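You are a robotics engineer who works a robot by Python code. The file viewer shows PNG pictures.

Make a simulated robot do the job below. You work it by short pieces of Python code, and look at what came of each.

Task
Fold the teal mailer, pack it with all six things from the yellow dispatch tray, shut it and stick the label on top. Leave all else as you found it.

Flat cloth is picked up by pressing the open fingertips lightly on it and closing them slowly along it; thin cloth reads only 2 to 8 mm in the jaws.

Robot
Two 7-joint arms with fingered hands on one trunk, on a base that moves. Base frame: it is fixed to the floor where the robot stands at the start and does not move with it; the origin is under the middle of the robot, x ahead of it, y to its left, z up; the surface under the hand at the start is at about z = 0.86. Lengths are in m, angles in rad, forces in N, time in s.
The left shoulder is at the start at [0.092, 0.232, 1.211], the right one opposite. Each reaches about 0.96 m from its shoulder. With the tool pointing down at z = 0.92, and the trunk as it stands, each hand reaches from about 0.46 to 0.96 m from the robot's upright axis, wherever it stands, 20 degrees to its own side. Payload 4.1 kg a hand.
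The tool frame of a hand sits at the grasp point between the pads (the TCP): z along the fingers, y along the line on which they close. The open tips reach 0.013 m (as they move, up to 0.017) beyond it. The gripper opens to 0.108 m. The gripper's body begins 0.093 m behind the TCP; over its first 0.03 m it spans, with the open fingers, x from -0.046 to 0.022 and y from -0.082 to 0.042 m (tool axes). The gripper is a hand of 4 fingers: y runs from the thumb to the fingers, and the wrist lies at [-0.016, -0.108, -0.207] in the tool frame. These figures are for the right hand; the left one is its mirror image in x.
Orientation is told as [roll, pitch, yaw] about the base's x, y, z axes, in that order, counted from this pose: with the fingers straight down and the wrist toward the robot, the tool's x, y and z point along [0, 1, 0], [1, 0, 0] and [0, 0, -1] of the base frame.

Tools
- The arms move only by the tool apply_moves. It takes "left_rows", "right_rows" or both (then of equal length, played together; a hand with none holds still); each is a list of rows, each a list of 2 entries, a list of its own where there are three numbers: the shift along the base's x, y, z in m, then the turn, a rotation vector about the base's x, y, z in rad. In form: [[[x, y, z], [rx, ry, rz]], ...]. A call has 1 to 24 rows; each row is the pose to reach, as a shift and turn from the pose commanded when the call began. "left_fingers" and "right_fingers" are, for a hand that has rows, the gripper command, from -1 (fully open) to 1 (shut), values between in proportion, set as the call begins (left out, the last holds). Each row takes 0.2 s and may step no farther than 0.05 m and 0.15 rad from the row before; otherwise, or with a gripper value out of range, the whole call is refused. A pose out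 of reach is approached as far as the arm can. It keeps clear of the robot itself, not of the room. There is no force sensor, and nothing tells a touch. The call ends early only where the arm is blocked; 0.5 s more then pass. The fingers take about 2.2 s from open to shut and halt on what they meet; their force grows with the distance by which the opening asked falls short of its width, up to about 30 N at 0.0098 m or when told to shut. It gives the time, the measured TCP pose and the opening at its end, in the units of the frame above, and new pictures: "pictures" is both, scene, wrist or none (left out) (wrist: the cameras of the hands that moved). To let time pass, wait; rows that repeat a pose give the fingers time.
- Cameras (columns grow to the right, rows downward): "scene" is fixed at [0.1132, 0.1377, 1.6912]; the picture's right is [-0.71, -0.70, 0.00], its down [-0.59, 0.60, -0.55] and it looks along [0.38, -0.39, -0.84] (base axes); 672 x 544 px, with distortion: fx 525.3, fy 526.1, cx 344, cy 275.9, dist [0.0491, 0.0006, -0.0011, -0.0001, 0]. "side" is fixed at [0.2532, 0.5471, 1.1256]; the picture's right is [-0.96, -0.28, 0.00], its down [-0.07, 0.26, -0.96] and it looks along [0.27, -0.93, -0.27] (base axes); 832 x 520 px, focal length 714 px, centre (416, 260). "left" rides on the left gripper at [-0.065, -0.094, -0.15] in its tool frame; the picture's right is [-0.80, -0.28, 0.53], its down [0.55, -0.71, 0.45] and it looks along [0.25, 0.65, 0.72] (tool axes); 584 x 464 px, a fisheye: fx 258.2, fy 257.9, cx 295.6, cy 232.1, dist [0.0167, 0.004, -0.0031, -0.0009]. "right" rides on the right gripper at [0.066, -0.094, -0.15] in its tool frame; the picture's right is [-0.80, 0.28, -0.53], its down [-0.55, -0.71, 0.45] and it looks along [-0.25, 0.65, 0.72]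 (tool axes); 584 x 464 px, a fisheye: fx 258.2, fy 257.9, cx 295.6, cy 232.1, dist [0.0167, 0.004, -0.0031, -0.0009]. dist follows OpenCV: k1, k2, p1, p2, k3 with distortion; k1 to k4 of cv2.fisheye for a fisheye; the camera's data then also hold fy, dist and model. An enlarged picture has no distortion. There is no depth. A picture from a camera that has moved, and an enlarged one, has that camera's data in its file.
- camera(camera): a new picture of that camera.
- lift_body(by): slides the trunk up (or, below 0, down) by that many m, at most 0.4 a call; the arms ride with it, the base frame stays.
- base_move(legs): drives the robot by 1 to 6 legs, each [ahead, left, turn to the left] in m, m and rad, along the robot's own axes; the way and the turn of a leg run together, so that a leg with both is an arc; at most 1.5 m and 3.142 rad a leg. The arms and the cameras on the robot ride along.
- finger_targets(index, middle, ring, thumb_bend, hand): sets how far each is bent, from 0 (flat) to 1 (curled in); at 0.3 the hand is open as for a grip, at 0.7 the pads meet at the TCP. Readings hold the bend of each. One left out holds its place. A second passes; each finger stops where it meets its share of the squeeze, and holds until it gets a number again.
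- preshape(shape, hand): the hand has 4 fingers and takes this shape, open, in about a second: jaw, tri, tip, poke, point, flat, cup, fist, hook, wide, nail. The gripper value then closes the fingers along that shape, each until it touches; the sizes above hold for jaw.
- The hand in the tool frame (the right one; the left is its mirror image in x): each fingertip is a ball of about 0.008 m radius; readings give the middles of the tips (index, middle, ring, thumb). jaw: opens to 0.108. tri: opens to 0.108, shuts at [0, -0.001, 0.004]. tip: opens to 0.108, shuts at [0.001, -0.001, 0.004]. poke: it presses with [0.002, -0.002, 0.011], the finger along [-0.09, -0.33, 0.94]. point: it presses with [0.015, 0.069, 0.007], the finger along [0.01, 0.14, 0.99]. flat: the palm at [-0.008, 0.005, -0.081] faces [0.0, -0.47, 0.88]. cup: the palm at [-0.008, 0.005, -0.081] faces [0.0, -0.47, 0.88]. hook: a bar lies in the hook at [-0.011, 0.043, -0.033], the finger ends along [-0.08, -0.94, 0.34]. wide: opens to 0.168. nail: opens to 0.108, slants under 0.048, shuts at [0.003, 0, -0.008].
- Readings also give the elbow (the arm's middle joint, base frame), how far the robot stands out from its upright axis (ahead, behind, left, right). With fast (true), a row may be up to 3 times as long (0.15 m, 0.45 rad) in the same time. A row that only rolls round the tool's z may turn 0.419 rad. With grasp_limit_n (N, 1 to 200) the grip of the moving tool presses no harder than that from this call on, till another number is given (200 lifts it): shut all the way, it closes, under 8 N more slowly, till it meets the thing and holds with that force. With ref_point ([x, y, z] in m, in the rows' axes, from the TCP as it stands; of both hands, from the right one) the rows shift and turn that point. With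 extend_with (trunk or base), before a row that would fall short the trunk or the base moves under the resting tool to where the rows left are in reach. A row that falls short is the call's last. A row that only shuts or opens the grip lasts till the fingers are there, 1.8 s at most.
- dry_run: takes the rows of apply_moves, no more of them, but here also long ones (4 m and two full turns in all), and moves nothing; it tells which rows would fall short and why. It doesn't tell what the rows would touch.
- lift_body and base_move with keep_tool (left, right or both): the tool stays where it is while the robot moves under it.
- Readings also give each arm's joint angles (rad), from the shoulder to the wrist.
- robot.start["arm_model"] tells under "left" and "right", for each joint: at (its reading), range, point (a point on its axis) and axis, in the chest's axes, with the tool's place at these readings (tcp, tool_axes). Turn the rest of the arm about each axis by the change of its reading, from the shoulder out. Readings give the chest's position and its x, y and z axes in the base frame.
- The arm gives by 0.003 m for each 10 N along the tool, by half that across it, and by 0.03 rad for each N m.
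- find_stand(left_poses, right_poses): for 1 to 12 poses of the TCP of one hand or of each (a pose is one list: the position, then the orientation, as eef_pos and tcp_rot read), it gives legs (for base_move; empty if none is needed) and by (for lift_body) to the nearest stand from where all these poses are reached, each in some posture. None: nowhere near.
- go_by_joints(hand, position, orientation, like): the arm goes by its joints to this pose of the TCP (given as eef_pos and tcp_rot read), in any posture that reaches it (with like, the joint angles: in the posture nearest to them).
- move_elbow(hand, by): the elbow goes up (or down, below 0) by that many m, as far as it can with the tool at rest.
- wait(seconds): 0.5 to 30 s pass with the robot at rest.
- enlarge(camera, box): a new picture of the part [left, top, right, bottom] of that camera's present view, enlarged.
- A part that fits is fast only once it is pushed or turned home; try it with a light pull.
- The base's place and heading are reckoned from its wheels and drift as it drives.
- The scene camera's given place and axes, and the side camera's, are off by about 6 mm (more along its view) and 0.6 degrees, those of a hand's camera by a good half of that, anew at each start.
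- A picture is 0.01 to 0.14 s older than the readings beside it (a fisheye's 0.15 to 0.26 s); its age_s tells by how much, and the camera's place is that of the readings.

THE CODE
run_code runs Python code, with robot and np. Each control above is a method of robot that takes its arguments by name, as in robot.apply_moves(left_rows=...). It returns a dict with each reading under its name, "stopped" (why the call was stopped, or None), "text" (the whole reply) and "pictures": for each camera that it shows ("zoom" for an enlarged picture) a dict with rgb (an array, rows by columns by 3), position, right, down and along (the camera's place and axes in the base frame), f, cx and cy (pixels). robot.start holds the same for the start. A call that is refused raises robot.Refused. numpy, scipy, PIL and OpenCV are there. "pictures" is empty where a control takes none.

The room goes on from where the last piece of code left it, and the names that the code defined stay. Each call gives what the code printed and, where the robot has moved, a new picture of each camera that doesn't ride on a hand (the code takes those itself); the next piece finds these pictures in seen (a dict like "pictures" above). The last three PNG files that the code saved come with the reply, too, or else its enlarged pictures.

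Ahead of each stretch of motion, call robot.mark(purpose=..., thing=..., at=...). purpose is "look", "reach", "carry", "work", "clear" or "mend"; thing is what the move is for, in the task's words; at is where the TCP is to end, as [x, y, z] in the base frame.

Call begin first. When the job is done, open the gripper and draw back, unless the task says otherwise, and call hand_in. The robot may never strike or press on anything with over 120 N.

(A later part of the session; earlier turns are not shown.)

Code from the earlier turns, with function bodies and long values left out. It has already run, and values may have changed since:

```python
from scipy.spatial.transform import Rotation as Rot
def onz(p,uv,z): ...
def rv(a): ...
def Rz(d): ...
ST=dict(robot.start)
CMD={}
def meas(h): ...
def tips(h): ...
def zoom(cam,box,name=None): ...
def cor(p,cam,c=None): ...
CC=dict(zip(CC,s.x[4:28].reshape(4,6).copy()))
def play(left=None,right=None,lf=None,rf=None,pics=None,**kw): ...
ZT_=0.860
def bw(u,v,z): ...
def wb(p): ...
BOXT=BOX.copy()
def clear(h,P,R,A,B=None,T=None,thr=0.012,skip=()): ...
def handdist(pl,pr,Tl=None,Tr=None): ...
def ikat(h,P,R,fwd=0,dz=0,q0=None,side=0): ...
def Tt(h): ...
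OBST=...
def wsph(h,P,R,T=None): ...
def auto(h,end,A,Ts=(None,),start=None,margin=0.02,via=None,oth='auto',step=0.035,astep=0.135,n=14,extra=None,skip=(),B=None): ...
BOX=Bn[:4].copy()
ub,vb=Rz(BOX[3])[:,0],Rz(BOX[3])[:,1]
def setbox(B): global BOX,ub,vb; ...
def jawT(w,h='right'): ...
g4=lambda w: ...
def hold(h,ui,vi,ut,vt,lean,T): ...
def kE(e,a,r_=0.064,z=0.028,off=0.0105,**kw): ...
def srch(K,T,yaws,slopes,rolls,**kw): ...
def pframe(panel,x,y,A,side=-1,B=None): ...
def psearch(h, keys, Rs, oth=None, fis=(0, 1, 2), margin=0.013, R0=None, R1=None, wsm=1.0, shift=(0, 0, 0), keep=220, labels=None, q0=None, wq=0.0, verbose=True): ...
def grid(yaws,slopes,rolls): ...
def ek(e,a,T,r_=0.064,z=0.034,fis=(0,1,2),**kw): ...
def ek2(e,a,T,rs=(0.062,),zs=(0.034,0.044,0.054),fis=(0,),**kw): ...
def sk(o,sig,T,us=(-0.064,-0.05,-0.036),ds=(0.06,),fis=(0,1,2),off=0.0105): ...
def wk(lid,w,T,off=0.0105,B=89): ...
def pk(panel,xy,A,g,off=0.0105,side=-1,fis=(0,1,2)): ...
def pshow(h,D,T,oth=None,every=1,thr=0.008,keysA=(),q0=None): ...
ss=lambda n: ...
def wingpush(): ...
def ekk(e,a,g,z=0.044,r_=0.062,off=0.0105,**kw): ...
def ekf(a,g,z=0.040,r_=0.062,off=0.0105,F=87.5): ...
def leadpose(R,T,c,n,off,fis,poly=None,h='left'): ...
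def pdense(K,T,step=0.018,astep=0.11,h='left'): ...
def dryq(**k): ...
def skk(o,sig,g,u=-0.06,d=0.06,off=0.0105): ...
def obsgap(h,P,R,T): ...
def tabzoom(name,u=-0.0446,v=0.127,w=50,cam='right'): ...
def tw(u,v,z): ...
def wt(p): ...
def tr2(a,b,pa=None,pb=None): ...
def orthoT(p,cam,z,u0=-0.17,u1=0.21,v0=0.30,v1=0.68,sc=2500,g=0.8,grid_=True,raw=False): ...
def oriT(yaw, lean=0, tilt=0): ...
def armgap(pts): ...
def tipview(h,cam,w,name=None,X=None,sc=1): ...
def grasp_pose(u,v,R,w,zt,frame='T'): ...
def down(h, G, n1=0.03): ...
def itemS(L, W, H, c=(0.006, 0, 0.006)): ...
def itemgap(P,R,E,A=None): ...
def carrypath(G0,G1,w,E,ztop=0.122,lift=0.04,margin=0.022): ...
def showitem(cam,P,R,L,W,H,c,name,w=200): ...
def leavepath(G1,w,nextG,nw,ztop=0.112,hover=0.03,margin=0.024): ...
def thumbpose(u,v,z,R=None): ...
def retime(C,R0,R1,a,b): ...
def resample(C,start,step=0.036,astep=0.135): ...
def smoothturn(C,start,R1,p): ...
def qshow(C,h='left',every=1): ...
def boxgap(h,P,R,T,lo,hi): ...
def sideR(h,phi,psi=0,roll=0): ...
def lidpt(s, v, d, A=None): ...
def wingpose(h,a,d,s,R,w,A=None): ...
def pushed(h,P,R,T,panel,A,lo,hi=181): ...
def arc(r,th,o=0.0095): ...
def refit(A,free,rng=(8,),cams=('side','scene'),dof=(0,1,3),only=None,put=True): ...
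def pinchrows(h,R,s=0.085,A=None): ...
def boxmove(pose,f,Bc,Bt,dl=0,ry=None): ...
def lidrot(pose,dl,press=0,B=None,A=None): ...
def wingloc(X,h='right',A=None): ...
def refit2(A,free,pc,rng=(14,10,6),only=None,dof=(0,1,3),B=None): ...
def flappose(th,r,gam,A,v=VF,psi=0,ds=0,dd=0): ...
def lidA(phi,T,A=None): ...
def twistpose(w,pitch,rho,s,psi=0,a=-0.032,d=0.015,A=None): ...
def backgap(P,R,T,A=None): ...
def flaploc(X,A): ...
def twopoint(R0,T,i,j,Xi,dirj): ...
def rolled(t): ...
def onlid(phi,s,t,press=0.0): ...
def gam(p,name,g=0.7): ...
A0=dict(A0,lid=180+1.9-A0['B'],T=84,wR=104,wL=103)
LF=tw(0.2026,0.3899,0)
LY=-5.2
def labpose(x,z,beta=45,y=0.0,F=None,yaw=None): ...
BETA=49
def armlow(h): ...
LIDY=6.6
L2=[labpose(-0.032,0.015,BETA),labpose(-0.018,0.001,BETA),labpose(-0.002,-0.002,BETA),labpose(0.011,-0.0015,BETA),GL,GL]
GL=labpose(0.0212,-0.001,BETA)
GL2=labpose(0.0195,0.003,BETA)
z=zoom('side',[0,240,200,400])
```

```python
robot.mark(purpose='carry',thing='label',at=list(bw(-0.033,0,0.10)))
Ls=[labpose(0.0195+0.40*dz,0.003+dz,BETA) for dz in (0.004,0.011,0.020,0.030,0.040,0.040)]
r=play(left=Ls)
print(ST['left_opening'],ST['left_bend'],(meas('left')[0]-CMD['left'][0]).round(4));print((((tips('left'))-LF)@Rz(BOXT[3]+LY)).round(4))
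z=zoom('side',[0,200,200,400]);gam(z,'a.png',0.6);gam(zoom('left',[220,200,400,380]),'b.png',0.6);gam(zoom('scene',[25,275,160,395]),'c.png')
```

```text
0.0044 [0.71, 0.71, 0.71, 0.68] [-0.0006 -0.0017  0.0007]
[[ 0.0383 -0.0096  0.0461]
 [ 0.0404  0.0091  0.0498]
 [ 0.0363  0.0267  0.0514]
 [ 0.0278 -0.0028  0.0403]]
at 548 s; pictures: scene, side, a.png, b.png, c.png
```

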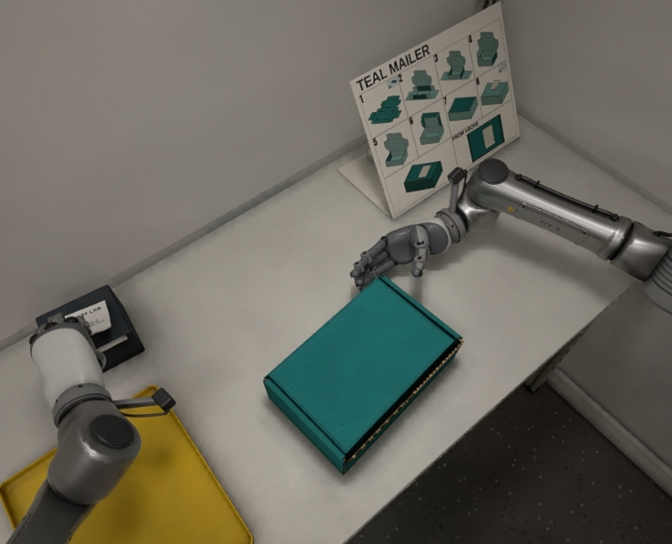

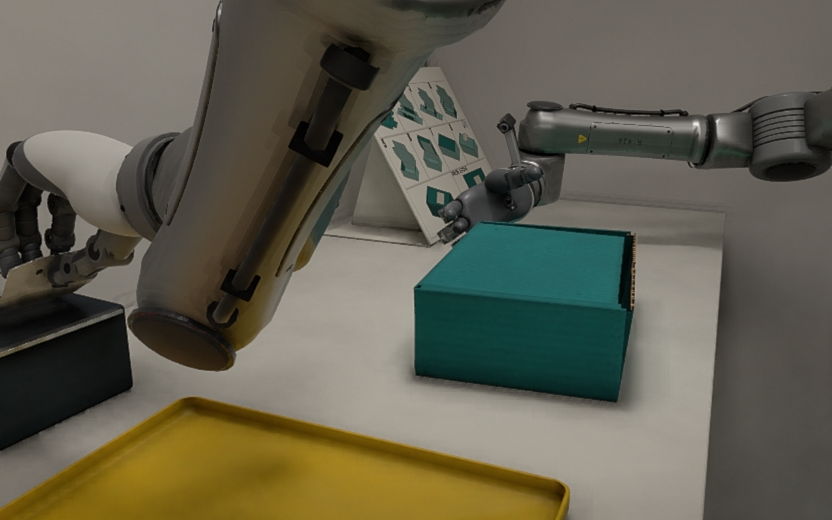

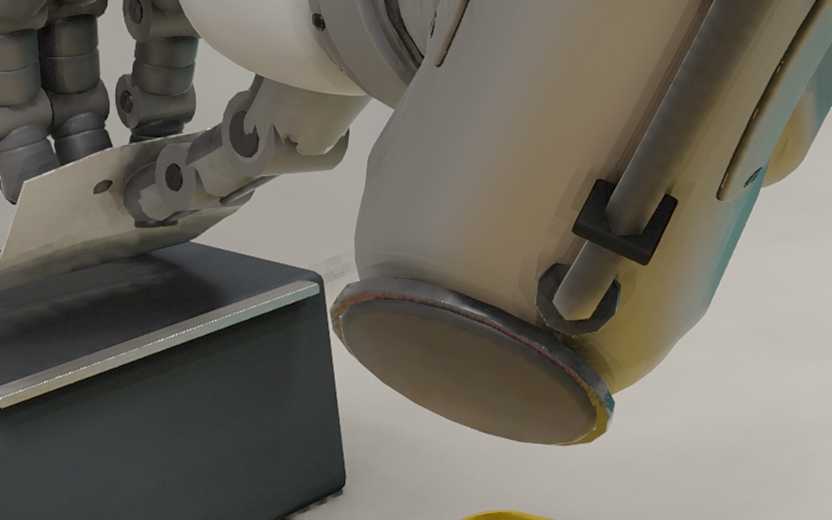

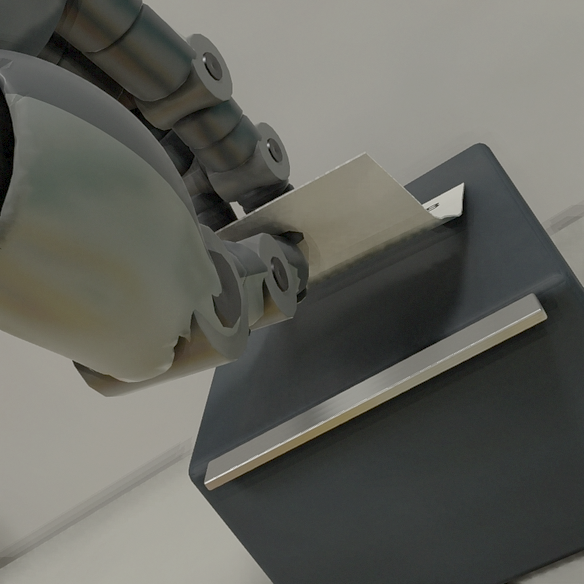

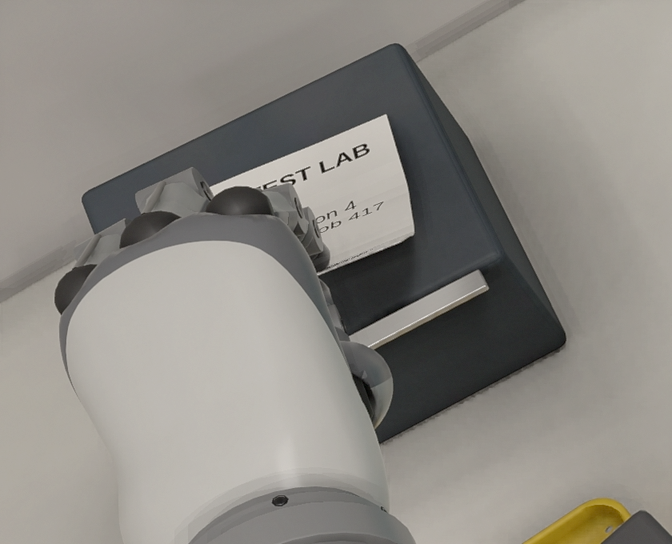

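```python
import time,inspect
p=zoom('scene',[25,275,160,395]);gam(p,'a.png',0.8)
pl=robot.camera(camera='left')['pictures']['left'];gam(pl,'b.png',0.8)
ps=robot.camera(camera='scene')['pictures']['scene'];gam(ps,'c.png',0.8)
```

```text
at 548 s; pictures: a.png, b.png, c.png
```

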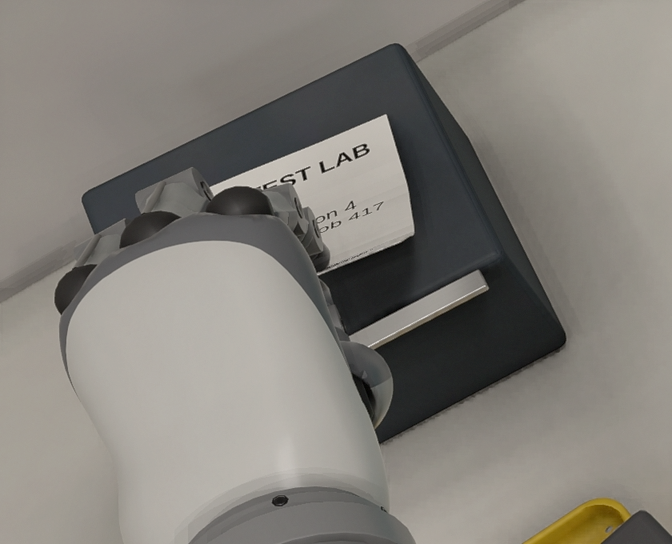

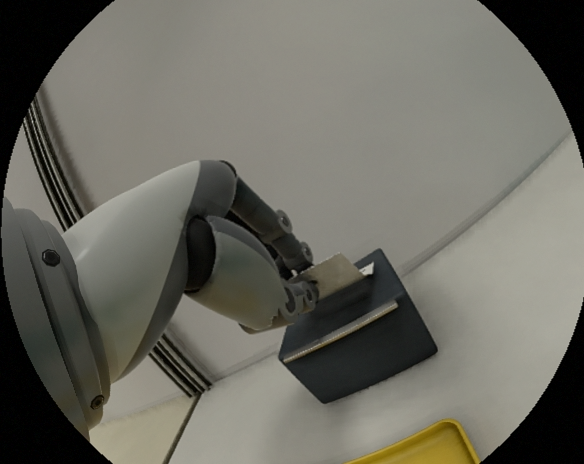

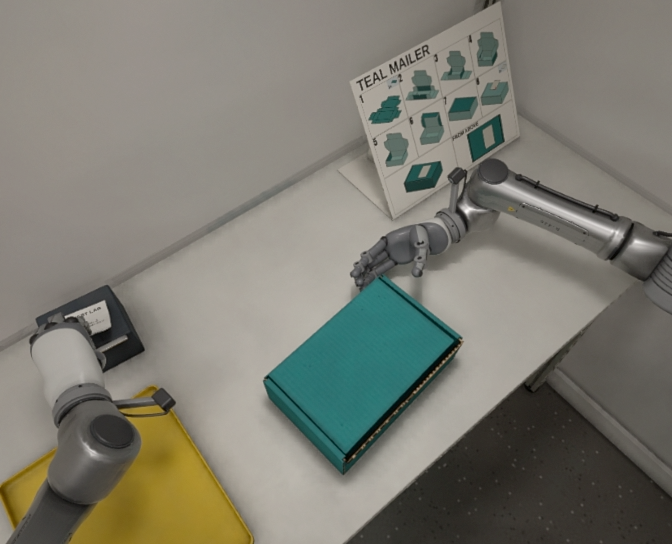

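```python
C=[labpose(x,z,BETA) for x,z in[(0.040,0.052),(0.044,0.062),(0.047,0.072),(0.048,0.082)]]
print(dryq(left=C))
robot.mark(purpose='carry',thing='label',at=list(map(float,C[-1][0])))
r=play(left=C)
print(ST['left_gripper_opening'] if 'left_gripper_opening' in ST else [k for k in ST if 'open' in k])
print(r['text'][:900])
p=zoom('scene',[25,265,160,385]);gam(p,'a.png',0.8)
pl=robot.camera(camera='left')['pictures']['left'];pz=zoom('left',[250,200,450,360]);gam(pz,'b.png',0.8)
```

```text
every row is in reach
['left_opening', 'right_opening']
time_s: 549.0
left_eef_pos: [0.6497, 0.1497, 1.0208]
left_tcp_rot: [-0.003, -0.714, -0.219]
left_opening: 0.0005
left_shape: jaw
left_bend: [0.71, 0.71, 0.71, 0.69]
left_fingertips: [[-0.0078, 0.0039, 0.0042], [0.0108, 0.0047, 0.0027], [0.0285, 0.0059, -0.0012], [-0.001, -0.0078, 0.0017]]
left_joint angles: [1.546, 1.03, -1.998, 1.475, -0.354, -0.607, 2.429]
left_elbow: [0.2123, 0.4198, 1.256]
right_eef_pos: [0.3908, -0.2537, 0.9747]
right_tcp_rot: [1.898, 0.552, 0.526]
right_opening: 0.094
right_shape: jaw
right_bend: [0.35, 0.36, 0.35, 0.35]
right_fingertips: [[0.0096, 0.0543, 0.0037], [-0.0098, 0.0543, 0.0042], [-0.0275, 0.0554, -0.0003], [-0.0061, -0.0538, 0.0034]]
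right_joint angles: [0.686, 0.888, -0.553, 1.346, 2.508, -1.154, 0.738]
right_elbow: [0.0329, -0.5285, 1.0257]
left joints allow a turn about the tool's z of: [0.349, -2.967]
trunk travel left (down, up): [-0.694, 0.246]
r
at 549 s; pictures: scene, side, a.png, b.png
```

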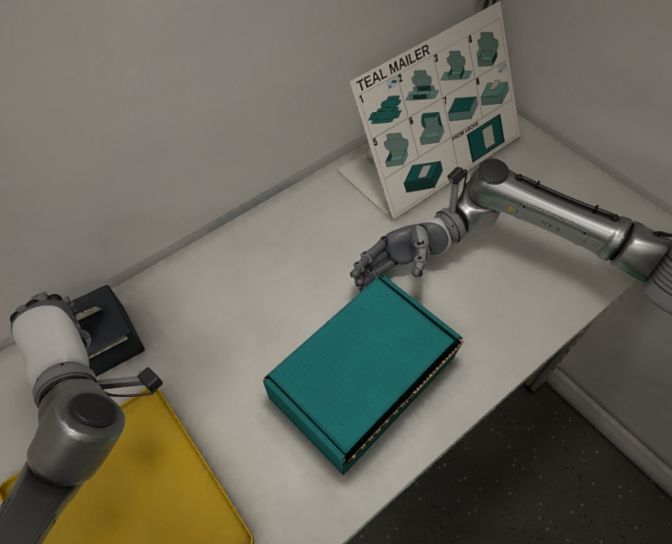

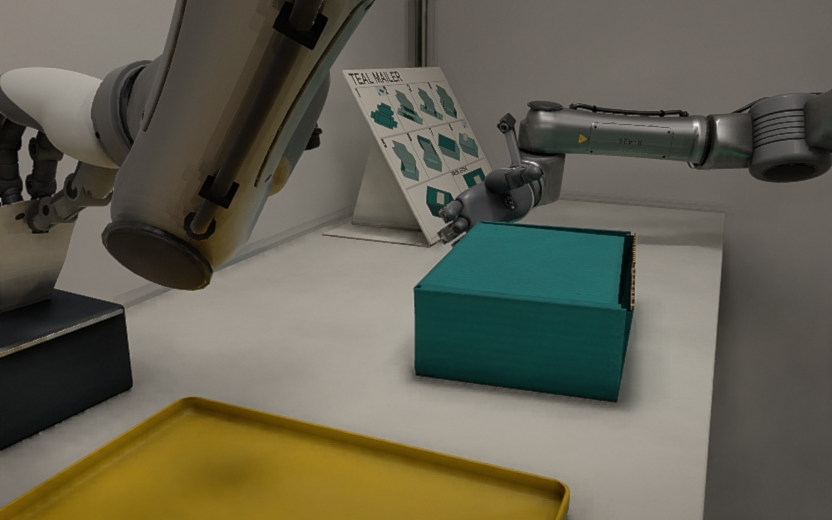

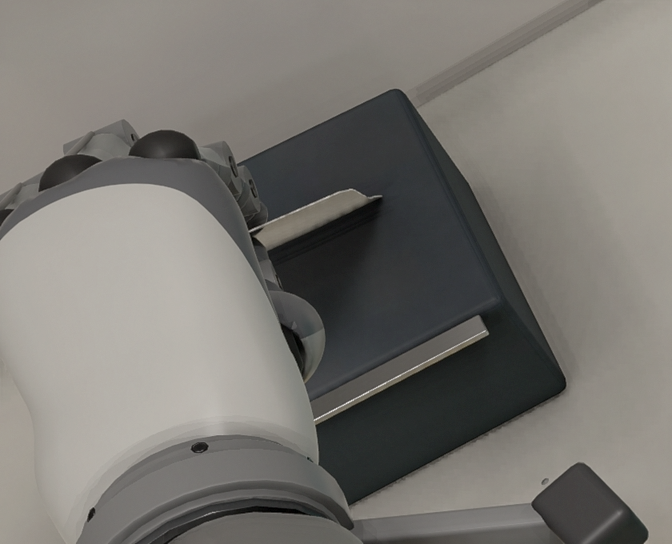

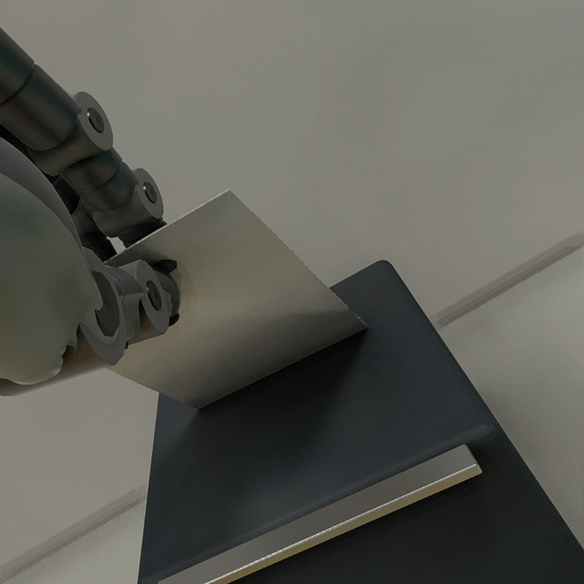

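```python
pL=zoom('left',[250,200,450,360]);gam(pL,'a.png',0.7)
pS=zoom('side',[0,150,160,350]);gam(pS,'b.png',0.6)
pC=zoom('scene',[45,280,135,360]);gam(pC,'c.png',0.7)
print(pL['rgb'].shape,pS['rgb'].shape,pC['rgb'].shape, CC.keys())
print(wt(tips('left')).round(4))
```

```text
(584, 584, 3) (520, 832, 3) (544, 672, 3) dict_keys(['scene', 'side', 'left', 'right'])
[[0.2519 0.3774 0.1602]
 [0.2531 0.396  0.1618]
 [0.253  0.4137 0.1655]
 [0.242  0.3851 0.1544]]
at 549 s; pictures: a.png, b.png, c.png
```

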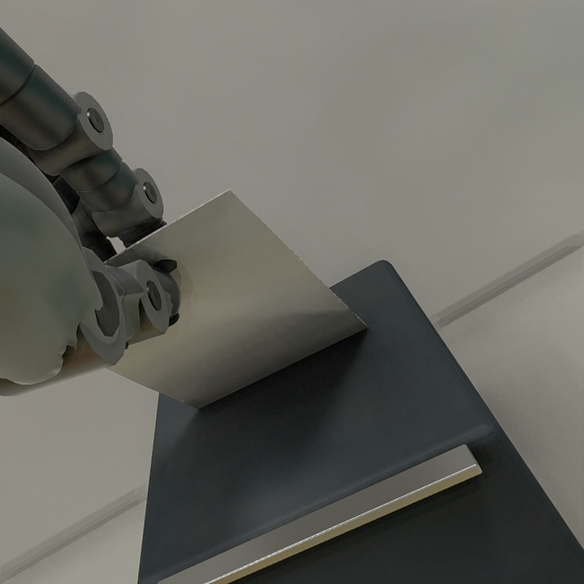

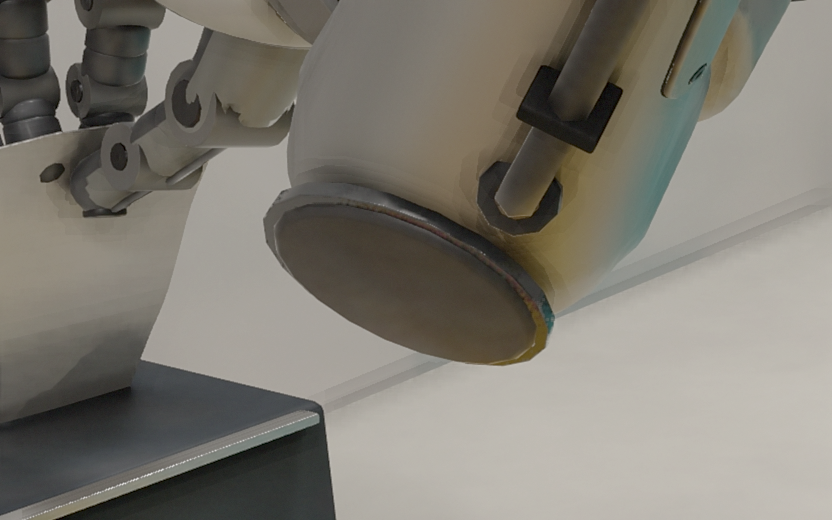

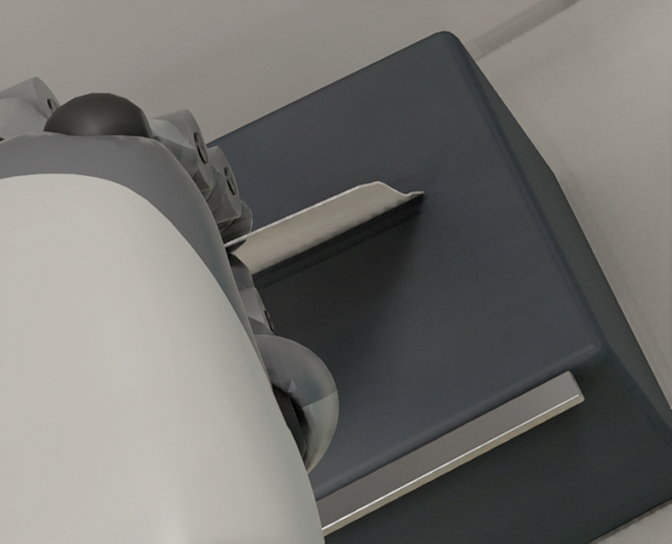

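```python
cL=cor(pL,'left');cS=cor(pS,'side');cC=cor(pC,'scene')
for n,a,b,pa,pb in[('TR L-C',(230,189),(379,182),cL,cC),('BR L-C',(367,328),(424,194),cL,cC),('BR L-S',(367,328),(131,386),cL,cS),('BR S-C',(131,386),(424,194),cS,cC)]:
    X,e=tr2(a,b,pa,pb);print(n,wt(X).round(4),round(e,4))
for z in(0.076,0.08,0.085):
    print(z,'BL',wt(onz(cL,(200,409),ZT_+z)).round(4),'BR',wt(onz(cL,(367,328),ZT_+z)).round(4))
print(wt(CMD['left'][0]),wt(meas('left')[0]))
```

```text
TR L-C [0.2299 0.3468 0.1724] 0.0042
BR L-C [0.2873 0.3425 0.0862] 0.0014
BR L-S [0.2988 0.3415 0.0768] 0.0035
BR S-C [0.2946 0.3437 0.0767] 0.0
0.076 BL [0.314  0.4174 0.076 ] BR [0.3032 0.342  0.076 ]
0.08 BL [0.3074 0.4151 0.08  ] BR [0.2969 0.3419 0.08  ]
0.085 BL [0.2991 0.4124 0.085 ] BR [0.289  0.3418 0.085 ]
[0.2478 0.3858 0.1613] [0.2469 0.3857 0.1608]
at 549 s; pictures: none, as the robot has not moved
```

```python
PLF=bw(0.0065-0.0565,0,0.081)
print(BOX,wt(PLF))
TRs=np.array([[0.009,0.008,0.004],[-0.01,0.008,0.004],[-0.028,0.008,0],[0.001,-0.009,0.003]])
print(jawT(0.0,'right'),jawT(0.03,'right'),jawT(0.06,'right'))
lay=labpose(0.0265,0.0235,49,F=PLF,yaw=6.6+2)
TLs=Tt('left')
print('left lay clear',clear('left',*lay,A0,T=TLs,thr=0.02))
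def rpress(u,v,z,yaw=90,beta=70,lean=0,T=None):
    T=TRs if T is None else T
    R=oriT(6.6+yaw,lean,-(90-beta));return bw(u,v,z)-R@T[1],R
for w in(0.0,0.04):
  T=jawT(w,'right')
  for yaw in(60,75,90):
    for beta in(55,70,85):
        P,R=rpress(0.04,0,0.09,yaw,beta,0,T)
        q,e,m,pts=ikat('right',P,R)
        print(w,yaw,beta,np.round(q,2),round(e,3),wb(P+T@R.T)[:,2].round(4),handdist(lay,(P,R),TLs,T))
```

```text
[ 0.3195 -0.1259  0.8648 -1.0566] [-0.0934  0.0628  0.081 ]
[[ 0.009  0.008  0.004]
 [-0.01   0.008  0.004]
 [-0.028  0.008  0.   ]
 [ 0.001 -0.009  0.003]] [[ 0.009   0.0227  0.0045]
 [-0.01    0.023   0.0045]
 [-0.028   0.023   0.0005]
 [-0.0012 -0.0234  0.0032]] [[ 0.009   0.0374  0.0046]
 [-0.01    0.038   0.0046]
 [-0.028   0.038   0.0006]
 [-0.0034 -0.0379  0.003 ]]
left lay clear lid/thT:16 lid/th3:17 lid/th2:19
0.0 60 55 [ 0.56  0.9  -0.68  2.17  1.17 -0.56 -0.08] 0.0 [0.09   0.09   0.0933 0.0811] ('idxT', 'th2', np.float64(0.024))
0.0 60 70 [ 0.75  0.93 -0.8   2.18  1.13 -0.8   0.11] 0.0 [0.09   0.09   0.0938 0.0851] ('idxT', 'th2', np.float64(0.021))
0.0 60 85 [ 1.01  0.94 -0.98  2.13  1.22 -0.97  0.23] 0.0 [0.09   0.09   0.094  0.0895] ('idxT', 'th2', np.float64(0.02))
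0.0 75 55 [ 0.53  0.69 -0.37  1.99  1.64 -0.99 -0.61] 0.0 [0.09   0.09   0.0933 0.0811] ('idxT', 'idx2', np.float64(0.024))
0.0 75 70 [ 0.75  0.85 -0.63  2.03  1.55 -0.97 -0.37] 0.0 [0.09   0.09   0.0938 0.0851] ('midT', 'idx2', np.float64(0.027))
0.0 75 85 [ 1.01  0.91 -0.9   2.03  1.51 -1.03 -0.19] 0.0 [0.09   0.09   0.094  0.0895] ('midT', 'idx2', np.float64(0.028))
0.0 90 55 [ 0.64  0.62 -0.32  1.77  1.89 -1.27 -0.88] 0.0 [0.09   0.09   0.0933 0.0811] ('idxT', 'idx2', np.float64(0.025))
0.0 90 70 [ 0.81  0.77 -0.57  1.85  1.81 -1.2  -0.72] 0.0 [0.09   0.09   0.0938 0.0851] ('idxT', 'idx2', np.float64(0.025))
0.0 90 85 [ 1.04  0.86 -0.85  1.89  1.74 -1.17 -0.55] 0.0 [0.09   0.09   0.094  0.0895] ('midT', 'idx2', np.float64(0.026))
0.04 60 55 [ 0.5   0.91 -0.64  2.18  1.22 -0.57 -0.15] 0.0 [0.0898 0.09   0.0933 0.0589] ('idxT', 'idx2', np.float64(0.021))
0.04 60 70 [ 0.7   0.96 -0.76  2.2   1.16 -0.79  0.07] 0.0 [0.0899 0.09   0.0938 0.072 ] ('midT', 'idx2', np.float64(0.026))
0.04 60 85 [ 0.97  0.98 -0.95  2.17  1.23 -0.97  0.21] 0.0 [0.09   0.09   0.094  0.0865] ('midT', 'idx2', np.float64(0.028))
0.04 75 55 [ 0.49  0.69 -0.33  1.98  1.67 -1.02 -0.66] 0.0 [0.0898 0.09   0.0933 0.0589] ('idxT', 'idx2', np.float64(0.022))
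0.04 75 70 [ 0.71  0.87 -0.6   2.03  1.58 -0.99 -0.42] 0.0 [0.0899 0.09   0.0938 0.072 ] ('idxT', 'idx2', np.float64(0.024))
0.04 75 85 [ 0.98  0.95 -0.87  2.04  1.54 -1.04 -0.22] 0.0 [0.09   0.09   0.094  0.0865] ('midT', 'idx2', np.float64(0.026))
0.04 90 55 [ 0.62  0.64 -0.31  1.74  1.91 -1.3  -0.92] 0.0 [0.0898 0.09   0.0933 0.0589] ('idxT', 'idx2', np.float64(0.024))
0.04 90 70 [ 0.78  0.79 -0.55  1.83  1.83 -1.22 -0.76] 0.0 [0.0899 0.09   0.0938 0.072 ] ('idxT', 'idx2', np.float64(0.024))
0.04 90 85 [ 1.02  0.89 -0.83  1.88  1.77 -1.18 -0.59] 0.0 [0.09   0.09   0.094  0.0865] ('idxT', 'idx2', np.float64(0.025))
at 549 s; pictures: none, as the robot has not moved
```

```python
WR=0.028;TRp=jawT(WR,'right')
for lean in(-5,0,5):
    P,R=rpress(0.04,0.022,0.09,90,89,lean,TRp);print(lean,wb(P+TRp@R.T).round(4).tolist())
hovL=labpose(0.060,0.098,49,F=PLF,yaw=6.6+2)
up=labpose(0.046,0.106,49)
P0=CMD['left'][0];K=[]
# smooth path: rise first, then across
a=up[0];b=hovL[0]
wv=Rot.from_matrix(hovL[1]@CMD['left'][1].T).as_rotvec()
c1=P0+np.array([0,0,0.075]);c2=b+np.array([0,0,0.03])+(a-b)*0.2
for t in np.linspace(0,1,61)[1:]:
    K.append(((1-t)**3*P0+3*t*(1-t)**2*c1+3*t*t*(1-t)*c2+t**3*b,rv(wv*t)@CMD['left'][1]))
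CL=resample(K,CMD['left'],0.028)
qshow(CL,'left',2);print(dryq(left=CL))
for P,R in CL[::2]: print(clear('left',P,R,A0,T=TLs,thr=0.03))
print(OBST)
```

```text
-5 [[0.0211, 0.0217, 0.0883], [0.04, 0.022, 0.09], [0.0576, 0.0219, 0.0956], [0.0311, -0.0225, 0.0897]]
0 [[0.021, 0.0217, 0.09], [0.04, 0.022, 0.09], [0.058, 0.0219, 0.094], [0.0311, -0.0225, 0.0905]]
5 [[0.0211, 0.0217, 0.0917], [0.04, 0.022, 0.09], [0.0583, 0.0219, 0.0924], [0.0312, -0.0225, 0.0913]]
0 [0.239 0.376 0.184] -4.0 [ 0.98  0.92 -1.03  1.59 -0.01 -0.73  1.41] 0.0 [-0.25  0.61  0.23]
2 [0.204 0.337 0.203] -1.0 [ 0.86  0.77 -0.78  1.75 -0.01 -0.98  1.16] 0.0 [-0.25  0.57  0.17]
4 [0.167 0.296 0.21 ] 0.0 [ 0.82  0.64 -0.72  1.87 -0.08 -1.17  1.08] 0.0 [-0.24  0.54  0.14]
6 [0.129 0.255 0.211] 2.0 [ 0.75  0.45 -0.64  1.95 -0.2  -1.33  0.94] 0.0 [-0.25  0.48  0.09]
8 [0.092 0.214 0.21 ] 3.0 [ 0.68  0.21 -0.58  2.   -0.38 -1.43  0.77] 0.0 [-0.27  0.4   0.05]
10 [0.055 0.173 0.206] 4.0 [ 0.65  0.08 -0.64  2.02 -0.53 -1.51  0.74] 0.0 [-0.28  0.35  0.03]
12 [0.018 0.132 0.2  ] 6.0 [ 0.62 -0.03 -0.73  2.02 -0.68 -1.57  0.75] 0.0 [-0.3   0.31  0.02]
14 [-0.019  0.091  0.19 ] 7.0 [ 0.58 -0.13 -0.83  1.98 -0.82 -1.62  0.77] 0.0 [-0.32  0.27  0.02]
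15 [-0.037  0.071  0.182] 9.0 [ 0.55 -0.18 -0.88  1.95 -0.9  -1.64  0.8 ] 0.0 [-0.33  0.25  0.01]
every row is in reach








[(array([ 0.4668, -0.0786,  0.84  ]), array([[ 0.9911,  0.1332,  0.    ],
       [-0.1332,  0.9911, -0.    ],
       [-0.    ,  0.    ,  1.    ]]), array([0.304, 0.765, 0.02 ]), 'table'), (array([0.4255, 0.2599, 0.873 ]), array([[ 0.9911,  0.1332,  0.    ],
       [-0.1332,  0.9911, -0.    ],
       [-0.    ,  0.    ,  1.    ]]), array([0.15 , 0.125, 0.013]), 'tray'), (array([ 0.5858, -0.5739,  0.9   ]), array([[ 0.9911,  0.1332,  0.    ],
       [-0.1332,  0.9911, -0.    ],
       [-0.    ,  0.    ,  1.    ]]), array([0.12, 0.16, 0.04]), 'card'), (array([0.6944, 0.1582, 0.905 ]), array([[ 0.9911,  0.1332,  0.    ],
       [-0.1332,  0.9911, -0.    ],
       [-0.    ,  0.    ,  1.    ]]), array([0.09 , 0.07 , 0.045]), 'disp'), (array([ 0.7996, -0.2596,  1.36  ]), array([[ 0.9911,  0.1332,  0.    ],
       [-0.1332,  0.9911, -0.    ],
       [-0.    ,  0.    ,  1.    ]]), array([0.05, 1.  , 0.5 ]), 'wall'), (array([-0.4816, -0.7836,  0.96  ]), array([[ 0.9911,  0.1332,  0.    ],
       [-0.1332,  0.9911, -0.    ],
       [-0.    ,  0.    ,  1.    ]]), array([1.25, 0.06, 0.9 ]), 'rwall'), (array([ 0.6057, -0.5766,  0.945 ]), array([[ 0.9911,  0.1332,  0.    ],
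       [-0.1332,  0.9911, -0.    ],
       [-0.    ,  0.    ,  1.    ]]), array([0.1  , 0.16 , 0.085]), 'card2'), (array([ 0.6304, -0.5799,  0.99  ]), array([[ 0.9911,  0.1332,  0.    ],
       [-0.1332,  0.9911, -0.    ],
       [-0.    ,  0.    ,  1.    ]]), array([0.075, 0.16 , 0.13 ]), 'card3')]
at 549 s; pictures: scene, side
```

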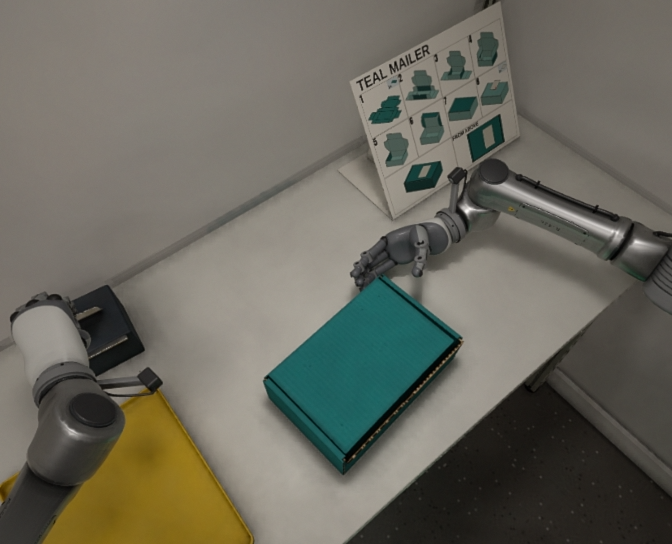

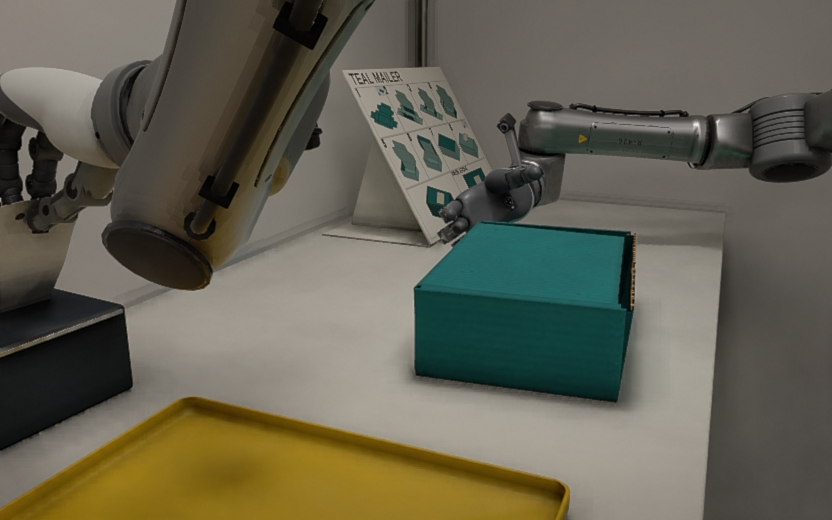

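```python
LEANR=4
def rp(u,v,z): return rpress(u,v+0.022,z,90,89,LEANR,TRp)
hovR=rp(0.045,-0.085,0.135)
CR=auto('right',hovR,A0,Ts=(Tt('right'),jawT(0.06,'right'),TRp),margin=0.025,via=[[0.03,-0.04,0.03],[0,-0.03,0.04]],oth=wsph('left',*hovL))
qshow(CR,'right',2)
for P,R in CR: print(wb(P).round(3),clear('right',P,R,A0,T=Tt('right'),thr=0.02),'|',clear('right',P,R,A0,T=TRp,thr=0.02))
print(len(CL),len(CR),dryq(left=CL,right=CR))
print(handdist(hovL,hovR,TLs,TRp))
LAY=[labpose(x,z,49,F=PLF,yaw=8.6) for x,z in[(0.06,0.078),(0.045,0.064),(0.033,0.046),(0.0265,0.0235)]]
print(dryq(left=CL+LAY,right=CR+[hovR]*3+[rp(0.04,0,0.09)]))
```

```text
auto: worst shortfall mm 0.5 min gap 11.9 [ 0.09 -0.01  0.12  0.01 -0.01 -0.04 -0.05  0.   -0.04  0.01  0.01 -0.01]
0 [ 0.056 -0.046  0.135] 37.0 [ 0.62  0.58 -0.03  1.33  2.01 -1.48  0.89] 0.0 [-0.26 -0.29  0.09]
2 [ 0.066 -0.042  0.16 ] 39.0 [ 0.75  0.61 -0.1   1.24  2.04 -1.54  0.67] 0.0 [-0.23 -0.29  0.13]
4 [ 0.062 -0.038  0.169] 43.0 [ 0.84  0.65 -0.19  1.19  2.07 -1.58  0.44] 0.0 [-0.21 -0.29  0.16]
6 [ 0.051 -0.034  0.166] 49.0 [ 0.89  0.69 -0.3   1.2   2.09 -1.6   0.23] 0.0 [-0.2  -0.3   0.18]
8 [ 0.035 -0.031  0.157] 56.0 [ 0.93  0.74 -0.41  1.27  2.11 -1.59  0.03] 0.0 [-0.2  -0.31  0.2 ]
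10 [ 0.019 -0.028  0.146] 65.0 [ 0.96  0.8  -0.51  1.38  2.11 -1.55 -0.15] 0.0 [-0.2  -0.32  0.22]
12 [ 0.005 -0.024  0.136] 74.0 [ 0.99  0.86 -0.61  1.51  2.08 -1.49 -0.31] 0.0 [-0.2  -0.33  0.23]
14 [-0.003 -0.02   0.131] 84.0 [ 1.03  0.91 -0.71  1.64  2.04 -1.43 -0.45] 0.0 [-0.21 -0.34  0.26]
16 [-0.003 -0.015  0.134] 92.0 [ 1.09  0.96 -0.8   1.75  1.98 -1.35 -0.58] 0.0 [-0.21 -0.35  0.28]
17 [ 0.001 -0.012  0.14 ] 97.0 [ 1.13  0.98 -0.84  1.79  1.94 -1.32 -0.65] 0.0 [-0.2  -0.35  0.3 ]
[ 0.086 -0.125  0.135] B/ringT:19 lid/ringT:19 | B/ring3:9 B/ring2:10 B/ringT:11 eBR/ring3:11 eBR/ring2:11 eBR/ringT:17 oR/ring3:12 oR/ring2:12 oR/ringT:16 sR/ring3:12 sR/ringT:14 sR/ring2:15 iR/ring3:12 iR/ringT:14 iR/ring2:15 wR/ring3:10 wR/ring2:11 wR/ringT:12 lid/ring3:9 lid/ring2:10 lid/ringT:11
[ 0.093 -0.124  0.15 ]  | 
[ 0.096 -0.122  0.16 ]  | 
[ 0.096 -0.12   0.166]  | 
[ 0.093 -0.118  0.169]  | 
[ 0.089 -0.116  0.169]  | 
[ 0.082 -0.113  0.166]  | 
[ 0.075 -0.111  0.162]  | 
[ 0.067 -0.108  0.157]  | 
[ 0.059 -0.105  0.152]  | 
[ 0.051 -0.103  0.146]  | 
[ 0.044 -0.1    0.14 ]  | 
[ 0.038 -0.098  0.136]  | 
[ 0.033 -0.095  0.132]  | 
[ 0.03  -0.092  0.131]  | 
[ 0.029 -0.09   0.131]  | 
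[ 0.031 -0.087  0.134]  | 
[ 0.035 -0.085  0.14 ]  | 
16 18 every row is in reach
('idx2', 'idx1', np.float64(0.031))
every row is in reach
at 549 s; pictures: scene, side
```

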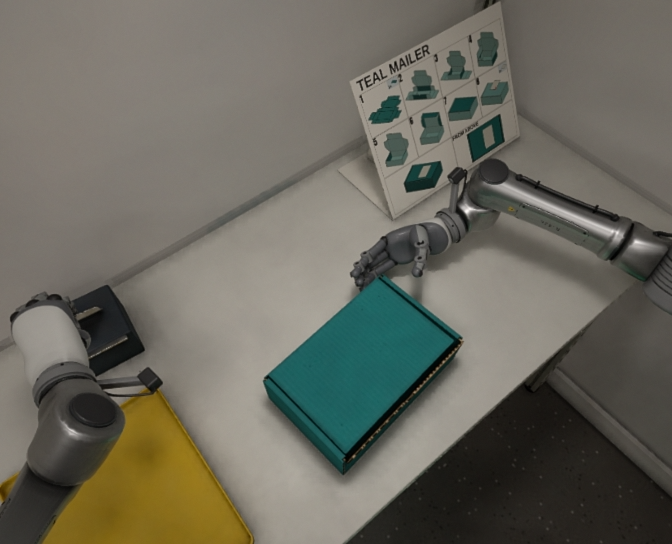

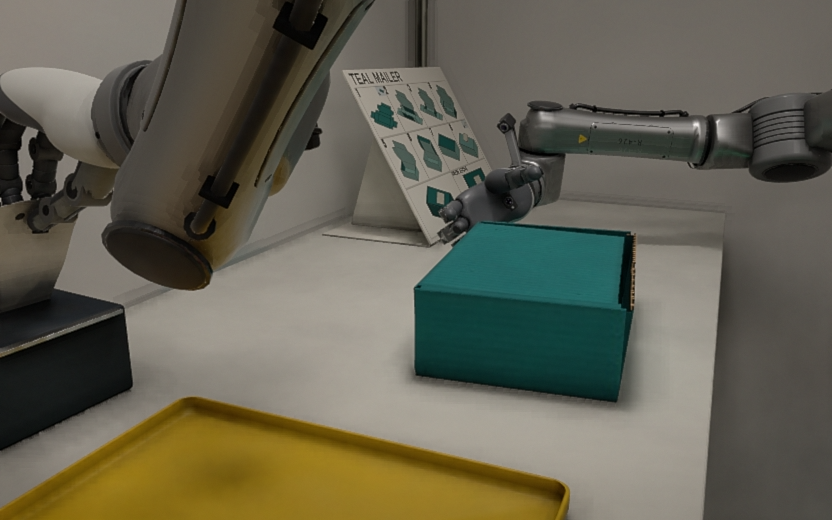

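```python
P0r,R0r=CMD['right'];wv=Rot.from_matrix(hovR[1]@R0r.T).as_rotvec()
c1=P0r+ub*0.035+np.array([0,0,0.06]);c2=hovR[0]+ub*0.03+np.array([0,0,0.03])-vb*0.015
K=[]
for t in np.linspace(0,1,81)[1:]:
    s=t**1.6
    K.append(((1-t)**3*P0r+3*t*(1-t)**2*c1+3*t*t*(1-t)*c2+t**3*hovR[0],rv(wv*s)@R0r))
CR=resample(K,CMD['right'],0.02,0.14)
ok=True
for i,(P,R) in enumerate(CR):
    a_=clear('right',P,R,A0,T=Tt('right'),thr=0.012);b_=clear('right',P,R,A0,T=TRp,thr=0.012)
    print(i,wb(P).round(3),a_,'|',b_[:60])
    if i>=1 and a_: ok=False
    if i>=2 and b_: ok=False
d_=dryq(left=CL,right=CR);print(d_,ok,len(CR))
if ok and 'every row' in d_:
    robot.mark(purpose='carry',thing='label',at=list(map(float,hovL[0])))
    r=play(left=CL[:2],right=CR[:2])
    r=play(left=CL[2:],right=CR[2:],rf=g4(WR))
    print(ST['left_opening'],ST['right_opening'],armlow('left'),armlow('right'))
    robot.wait(seconds=0.5)
    pL=zoom('left',[230,200,430,400]);gam(pL,'a.png',0.7)
    pS=zoom('side',[400,110,680,330]);gam(pS,'b.png',0.7)
    pC=zoom('scene',[250,265,480,485]);gam(pC,'c.png',0.7)
```

```text
0 [ 0.083 -0.126  0.132]  | B/ring3:3 B/ring2:3 B/ringT:9 eBR/ring3:5 eBR/ring2:5 oR/rin
1 [ 0.087 -0.123  0.145]  | 
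2 [ 0.087 -0.12   0.152]  | 
3 [ 0.085 -0.117  0.157]  | 
4 [ 0.082 -0.114  0.159]  | 
5 [ 0.079 -0.111  0.161]  | 
6 [ 0.075 -0.108  0.161]  | 
7 [ 0.071 -0.106  0.161]  | 
8 [ 0.067 -0.103  0.16 ]  | 
9 [ 0.063 -0.1    0.159]  | 
10 [ 0.059 -0.098  0.157]  | 
11 [ 0.054 -0.095  0.155]  | 
12 [ 0.05  -0.093  0.152]  | 
13 [ 0.046 -0.091  0.149]  | 
14 [ 0.043 -0.089  0.146]  | 
15 [ 0.039 -0.087  0.143]  | 
16 [ 0.035 -0.085  0.14 ]  | 
every row is in reach True 17
0.0 0.0272 ('elbow', array([-0.144,  0.328,  0.439]), 'j5', array([-0.168,  0.246,  0.369]), 'j6', array([-0.259,  0.055,  0.27 ]), 'j7', array([-0.205,  0.063,  0.258]), 'ax6', array([-0.13,  0.79, -0.6 ]), array([ 1.84,  0.35, -1.92,  2.25,  0.52, -2.01,  2.49])) ('elbow', array([-0.206, -0.331,  0.231]), 'j5', array([-0.128, -0.266,  0.271]), 'j6', array([ 0.038, -0.118,  0.346]), 'j7', array([ 0.031, -0.085,  0.302]), 'ax6', array([ 0.81, -0.44, -0.38]), array([ 0.97,  0.84, -0.56,  1.82,  1.78, -1.52, -0.57]))
at 554 s; pictures: scene, side, a.png, b.png, c.png
```

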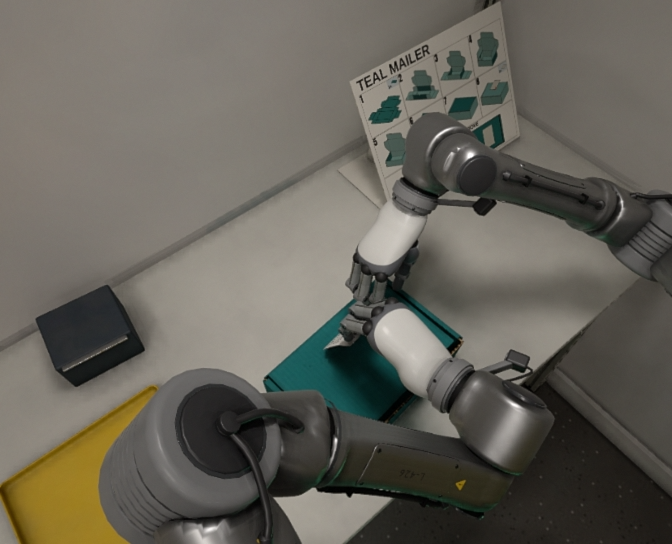

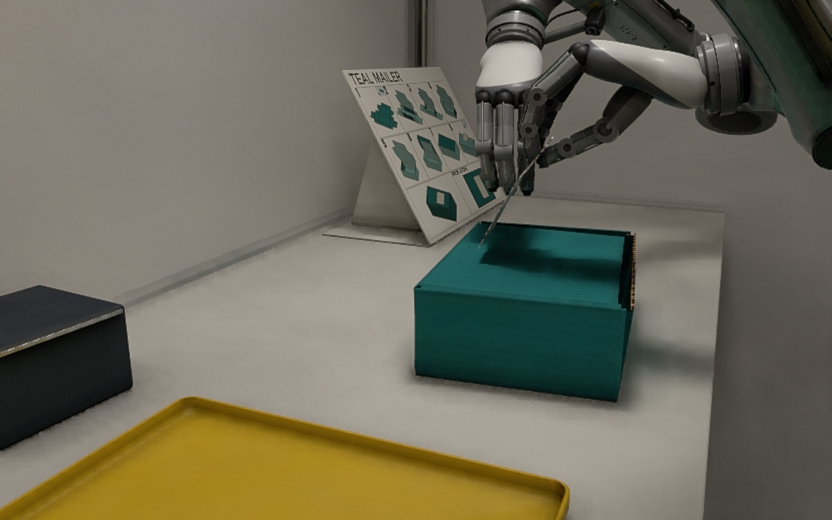

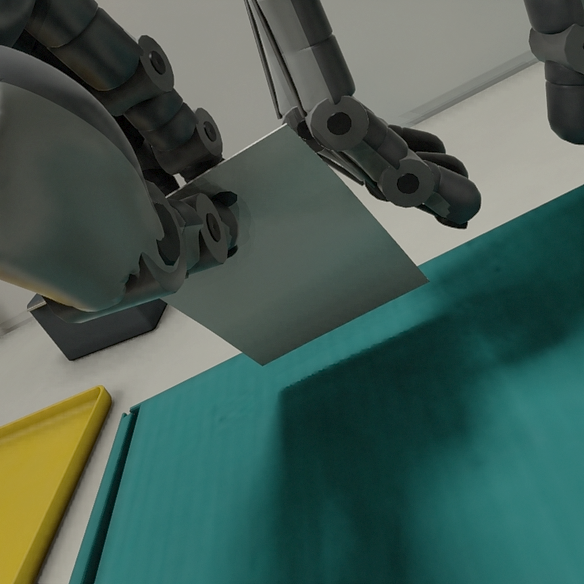

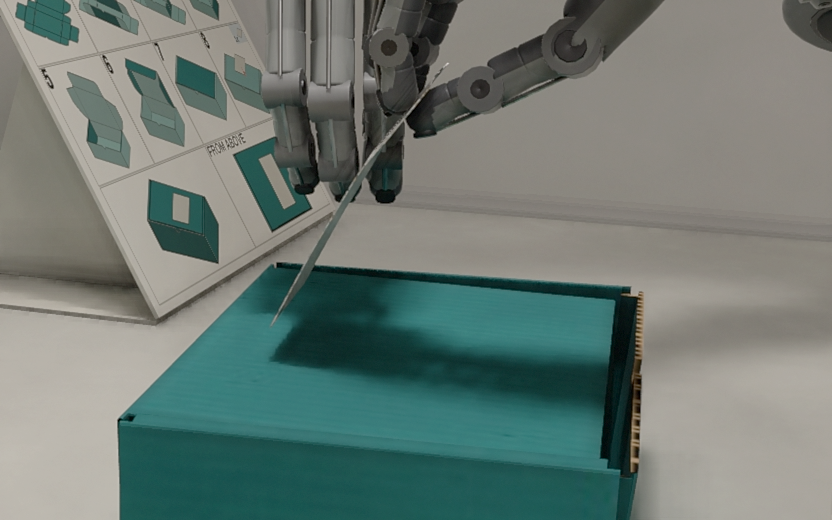

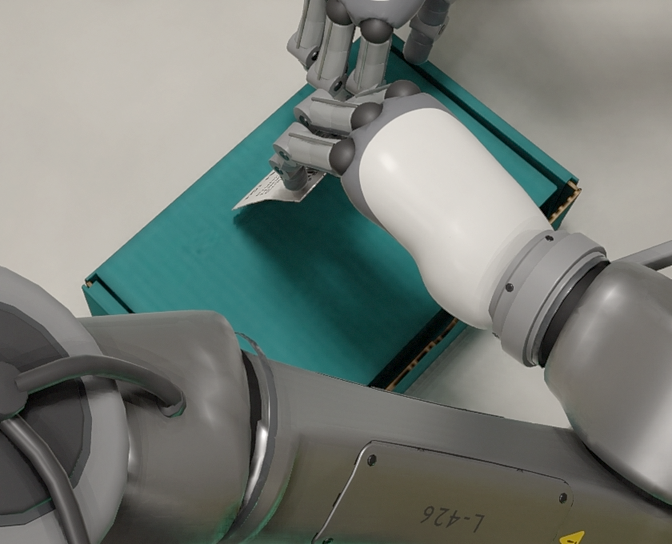

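```python
cL=cor(pL,'left');cS=cor(pS,'side');cC=cor(pC,'scene')
for n,a,b,pa,pb in[('BL L-C',(263,366),(232,210),cL,cC),('BL L-S',(263,366),(272,325),cL,cS),('BL S-C',(272,325),(232,210),cS,cC),('TL S-C',(448,63),(299,202),cS,cC),('BR L-S',(428,280),(298,277),cL,cS)]:
    X,e=tr2(a,b,pa,pb);print(n,wb(X).round(4),round(e,4))
pr=robot.camera(camera='right')['pictures']['right'];gam(pr,'a.png',0.7)
print([ (j['range']) for j in robot.start['arm_model']['left']['joints']] if 'joints' in robot.start['arm_model']['left'] else robot.start['arm_model']['left'])
print(wb(meas('left')[0]),wb(tips('left')).round(4))
```

```text
BL L-C [0.0555 0.038  0.092 ] 0.0005
BL L-S [0.0531 0.0362 0.0949] 0.0017
BL S-C [0.0532 0.0396 0.0967] 0.0007
TL S-C [-0.0086  0.0435  0.2029] 0.0042
BR L-S [ 0.057  -0.0387  0.0964] 0.0042
{'at': [1.65492, 0.55571, -1.33518, 1.43239, -2.03209, 1.34146, -1.85686], 'range': [[-1.15192, 2.96706], [-0.40143, 2.56563], [-2.56563, 2.56563], [0.03491, 2.51327], [-2.86234, 2.86234], [-2.00713, 2.00713], [-3.00197, 3.00197]], 'point': [[0.0656, 0.1677, 0.0003], [0.0872, 0.2343, 0.0227], [0.1979, 0.2594, 0.0406], [0.4633, 0.2871, 0.0813], [0.53, 0.1994, 0.085], [0.5603, -0.0288, 0.0445], [0.5937, -0.0289, 0.0008]], 'axis': [[0.0011, -0.9558, -0.2939], [-0.0875, -0.2929, 0.9521], [-0.9635, -0.2179, -0.1556], [0.1442, 0.0674, -0.9873], [-0.3564, 0.9343, 0.0117], [0.7625, 0.2836, 0.5815], [-0.6069, 0.0019, 0.7948]], 'slides': [False, False, False, False, False, False, False], 'tcp': [0.6698, -0.0455, -0.1618], 'tool_axes': [[0.0, 1.0, -0.0024], [1.0, 0.0, 0.0063], [0.0063, -0.0024, -1.0]]}
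[ 0.0077 -0.0009  0.1828] [[ 0.0136 -0.0085  0.1822]
 [ 0.013   0.0085  0.1833]
 [ 0.0104  0.0277  0.1875]
 [ 0.0034 -0.0019  0.1754]]
at 554 s; pictures: a.png
```

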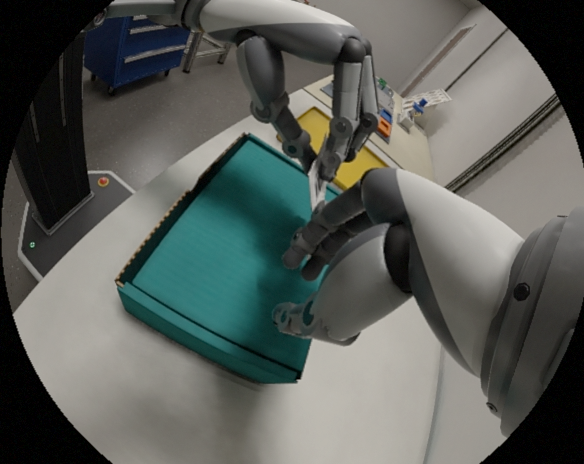

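```python
for z in(0.094,0.097):
    a=wb(onz(cL,(263,366),ZT_+z));b=wb(onz(cL,(428,280),ZT_+z));print(a.round(4),b.round(4),np.degrees(np.arctan2(-(a-b)[0],(a-b)[1])).round(1),np.linalg.norm(a-b).round(4))
# lid back edge direction in the same picture
a=wb(onz(cL,(133,407),ZT_+0.084));b=wb(onz(cL,(583,184),ZT_+0.084));print('back edge',a.round(4),b.round(4),np.degrees(np.arctan2(-(a-b)[0],(a-b)[1])).round(1))
TLs=Tt('left')
def lp(x,z,b=49,yw=0.5): return labpose(x,z,b,y=0.001,F=PLF,yaw=6.6+yw)
LAY=[lp(0.0655,0.091),lp(0.065,0.085),lp(0.0515,0.0755),lp(0.040,0.063),lp(0.031,0.049),lp(0.026,0.034),lp(0.0235,0.023),lp(0.0225,0.017)]
print(dryq(left=LAY))
print(clear('left',*LAY[-1],A0,T=TLs,thr=0.02),handdist(LAY[-1],rp(0.04,0,0.089),TLs,TRp))
print(Tt('right'))
```

```text
[0.0529 0.0364 0.094 ] [ 0.0567 -0.0384  0.094 ] 2.9 0.0749
[0.0486 0.0342 0.097 ] [ 0.0523 -0.039   0.097 ] 2.9 0.0733
back edge [0.0824 0.1218 0.084 ] [ 0.0835 -0.1059  0.084 ] 0.3
every row is in reach
F/th2:19 lid/thT:8 lid/th3:11 lid/th2:12 T/th3:16 T/th2:16 ('midT', 'idx3', np.float64(0.032))
[[ 0.0093  0.0224  0.0039]
 [-0.0096  0.0214  0.0037]
 [-0.0283  0.0223 -0.0001]
 [-0.0012 -0.0221  0.0033]]
at 554 s; pictures: scene, side
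```

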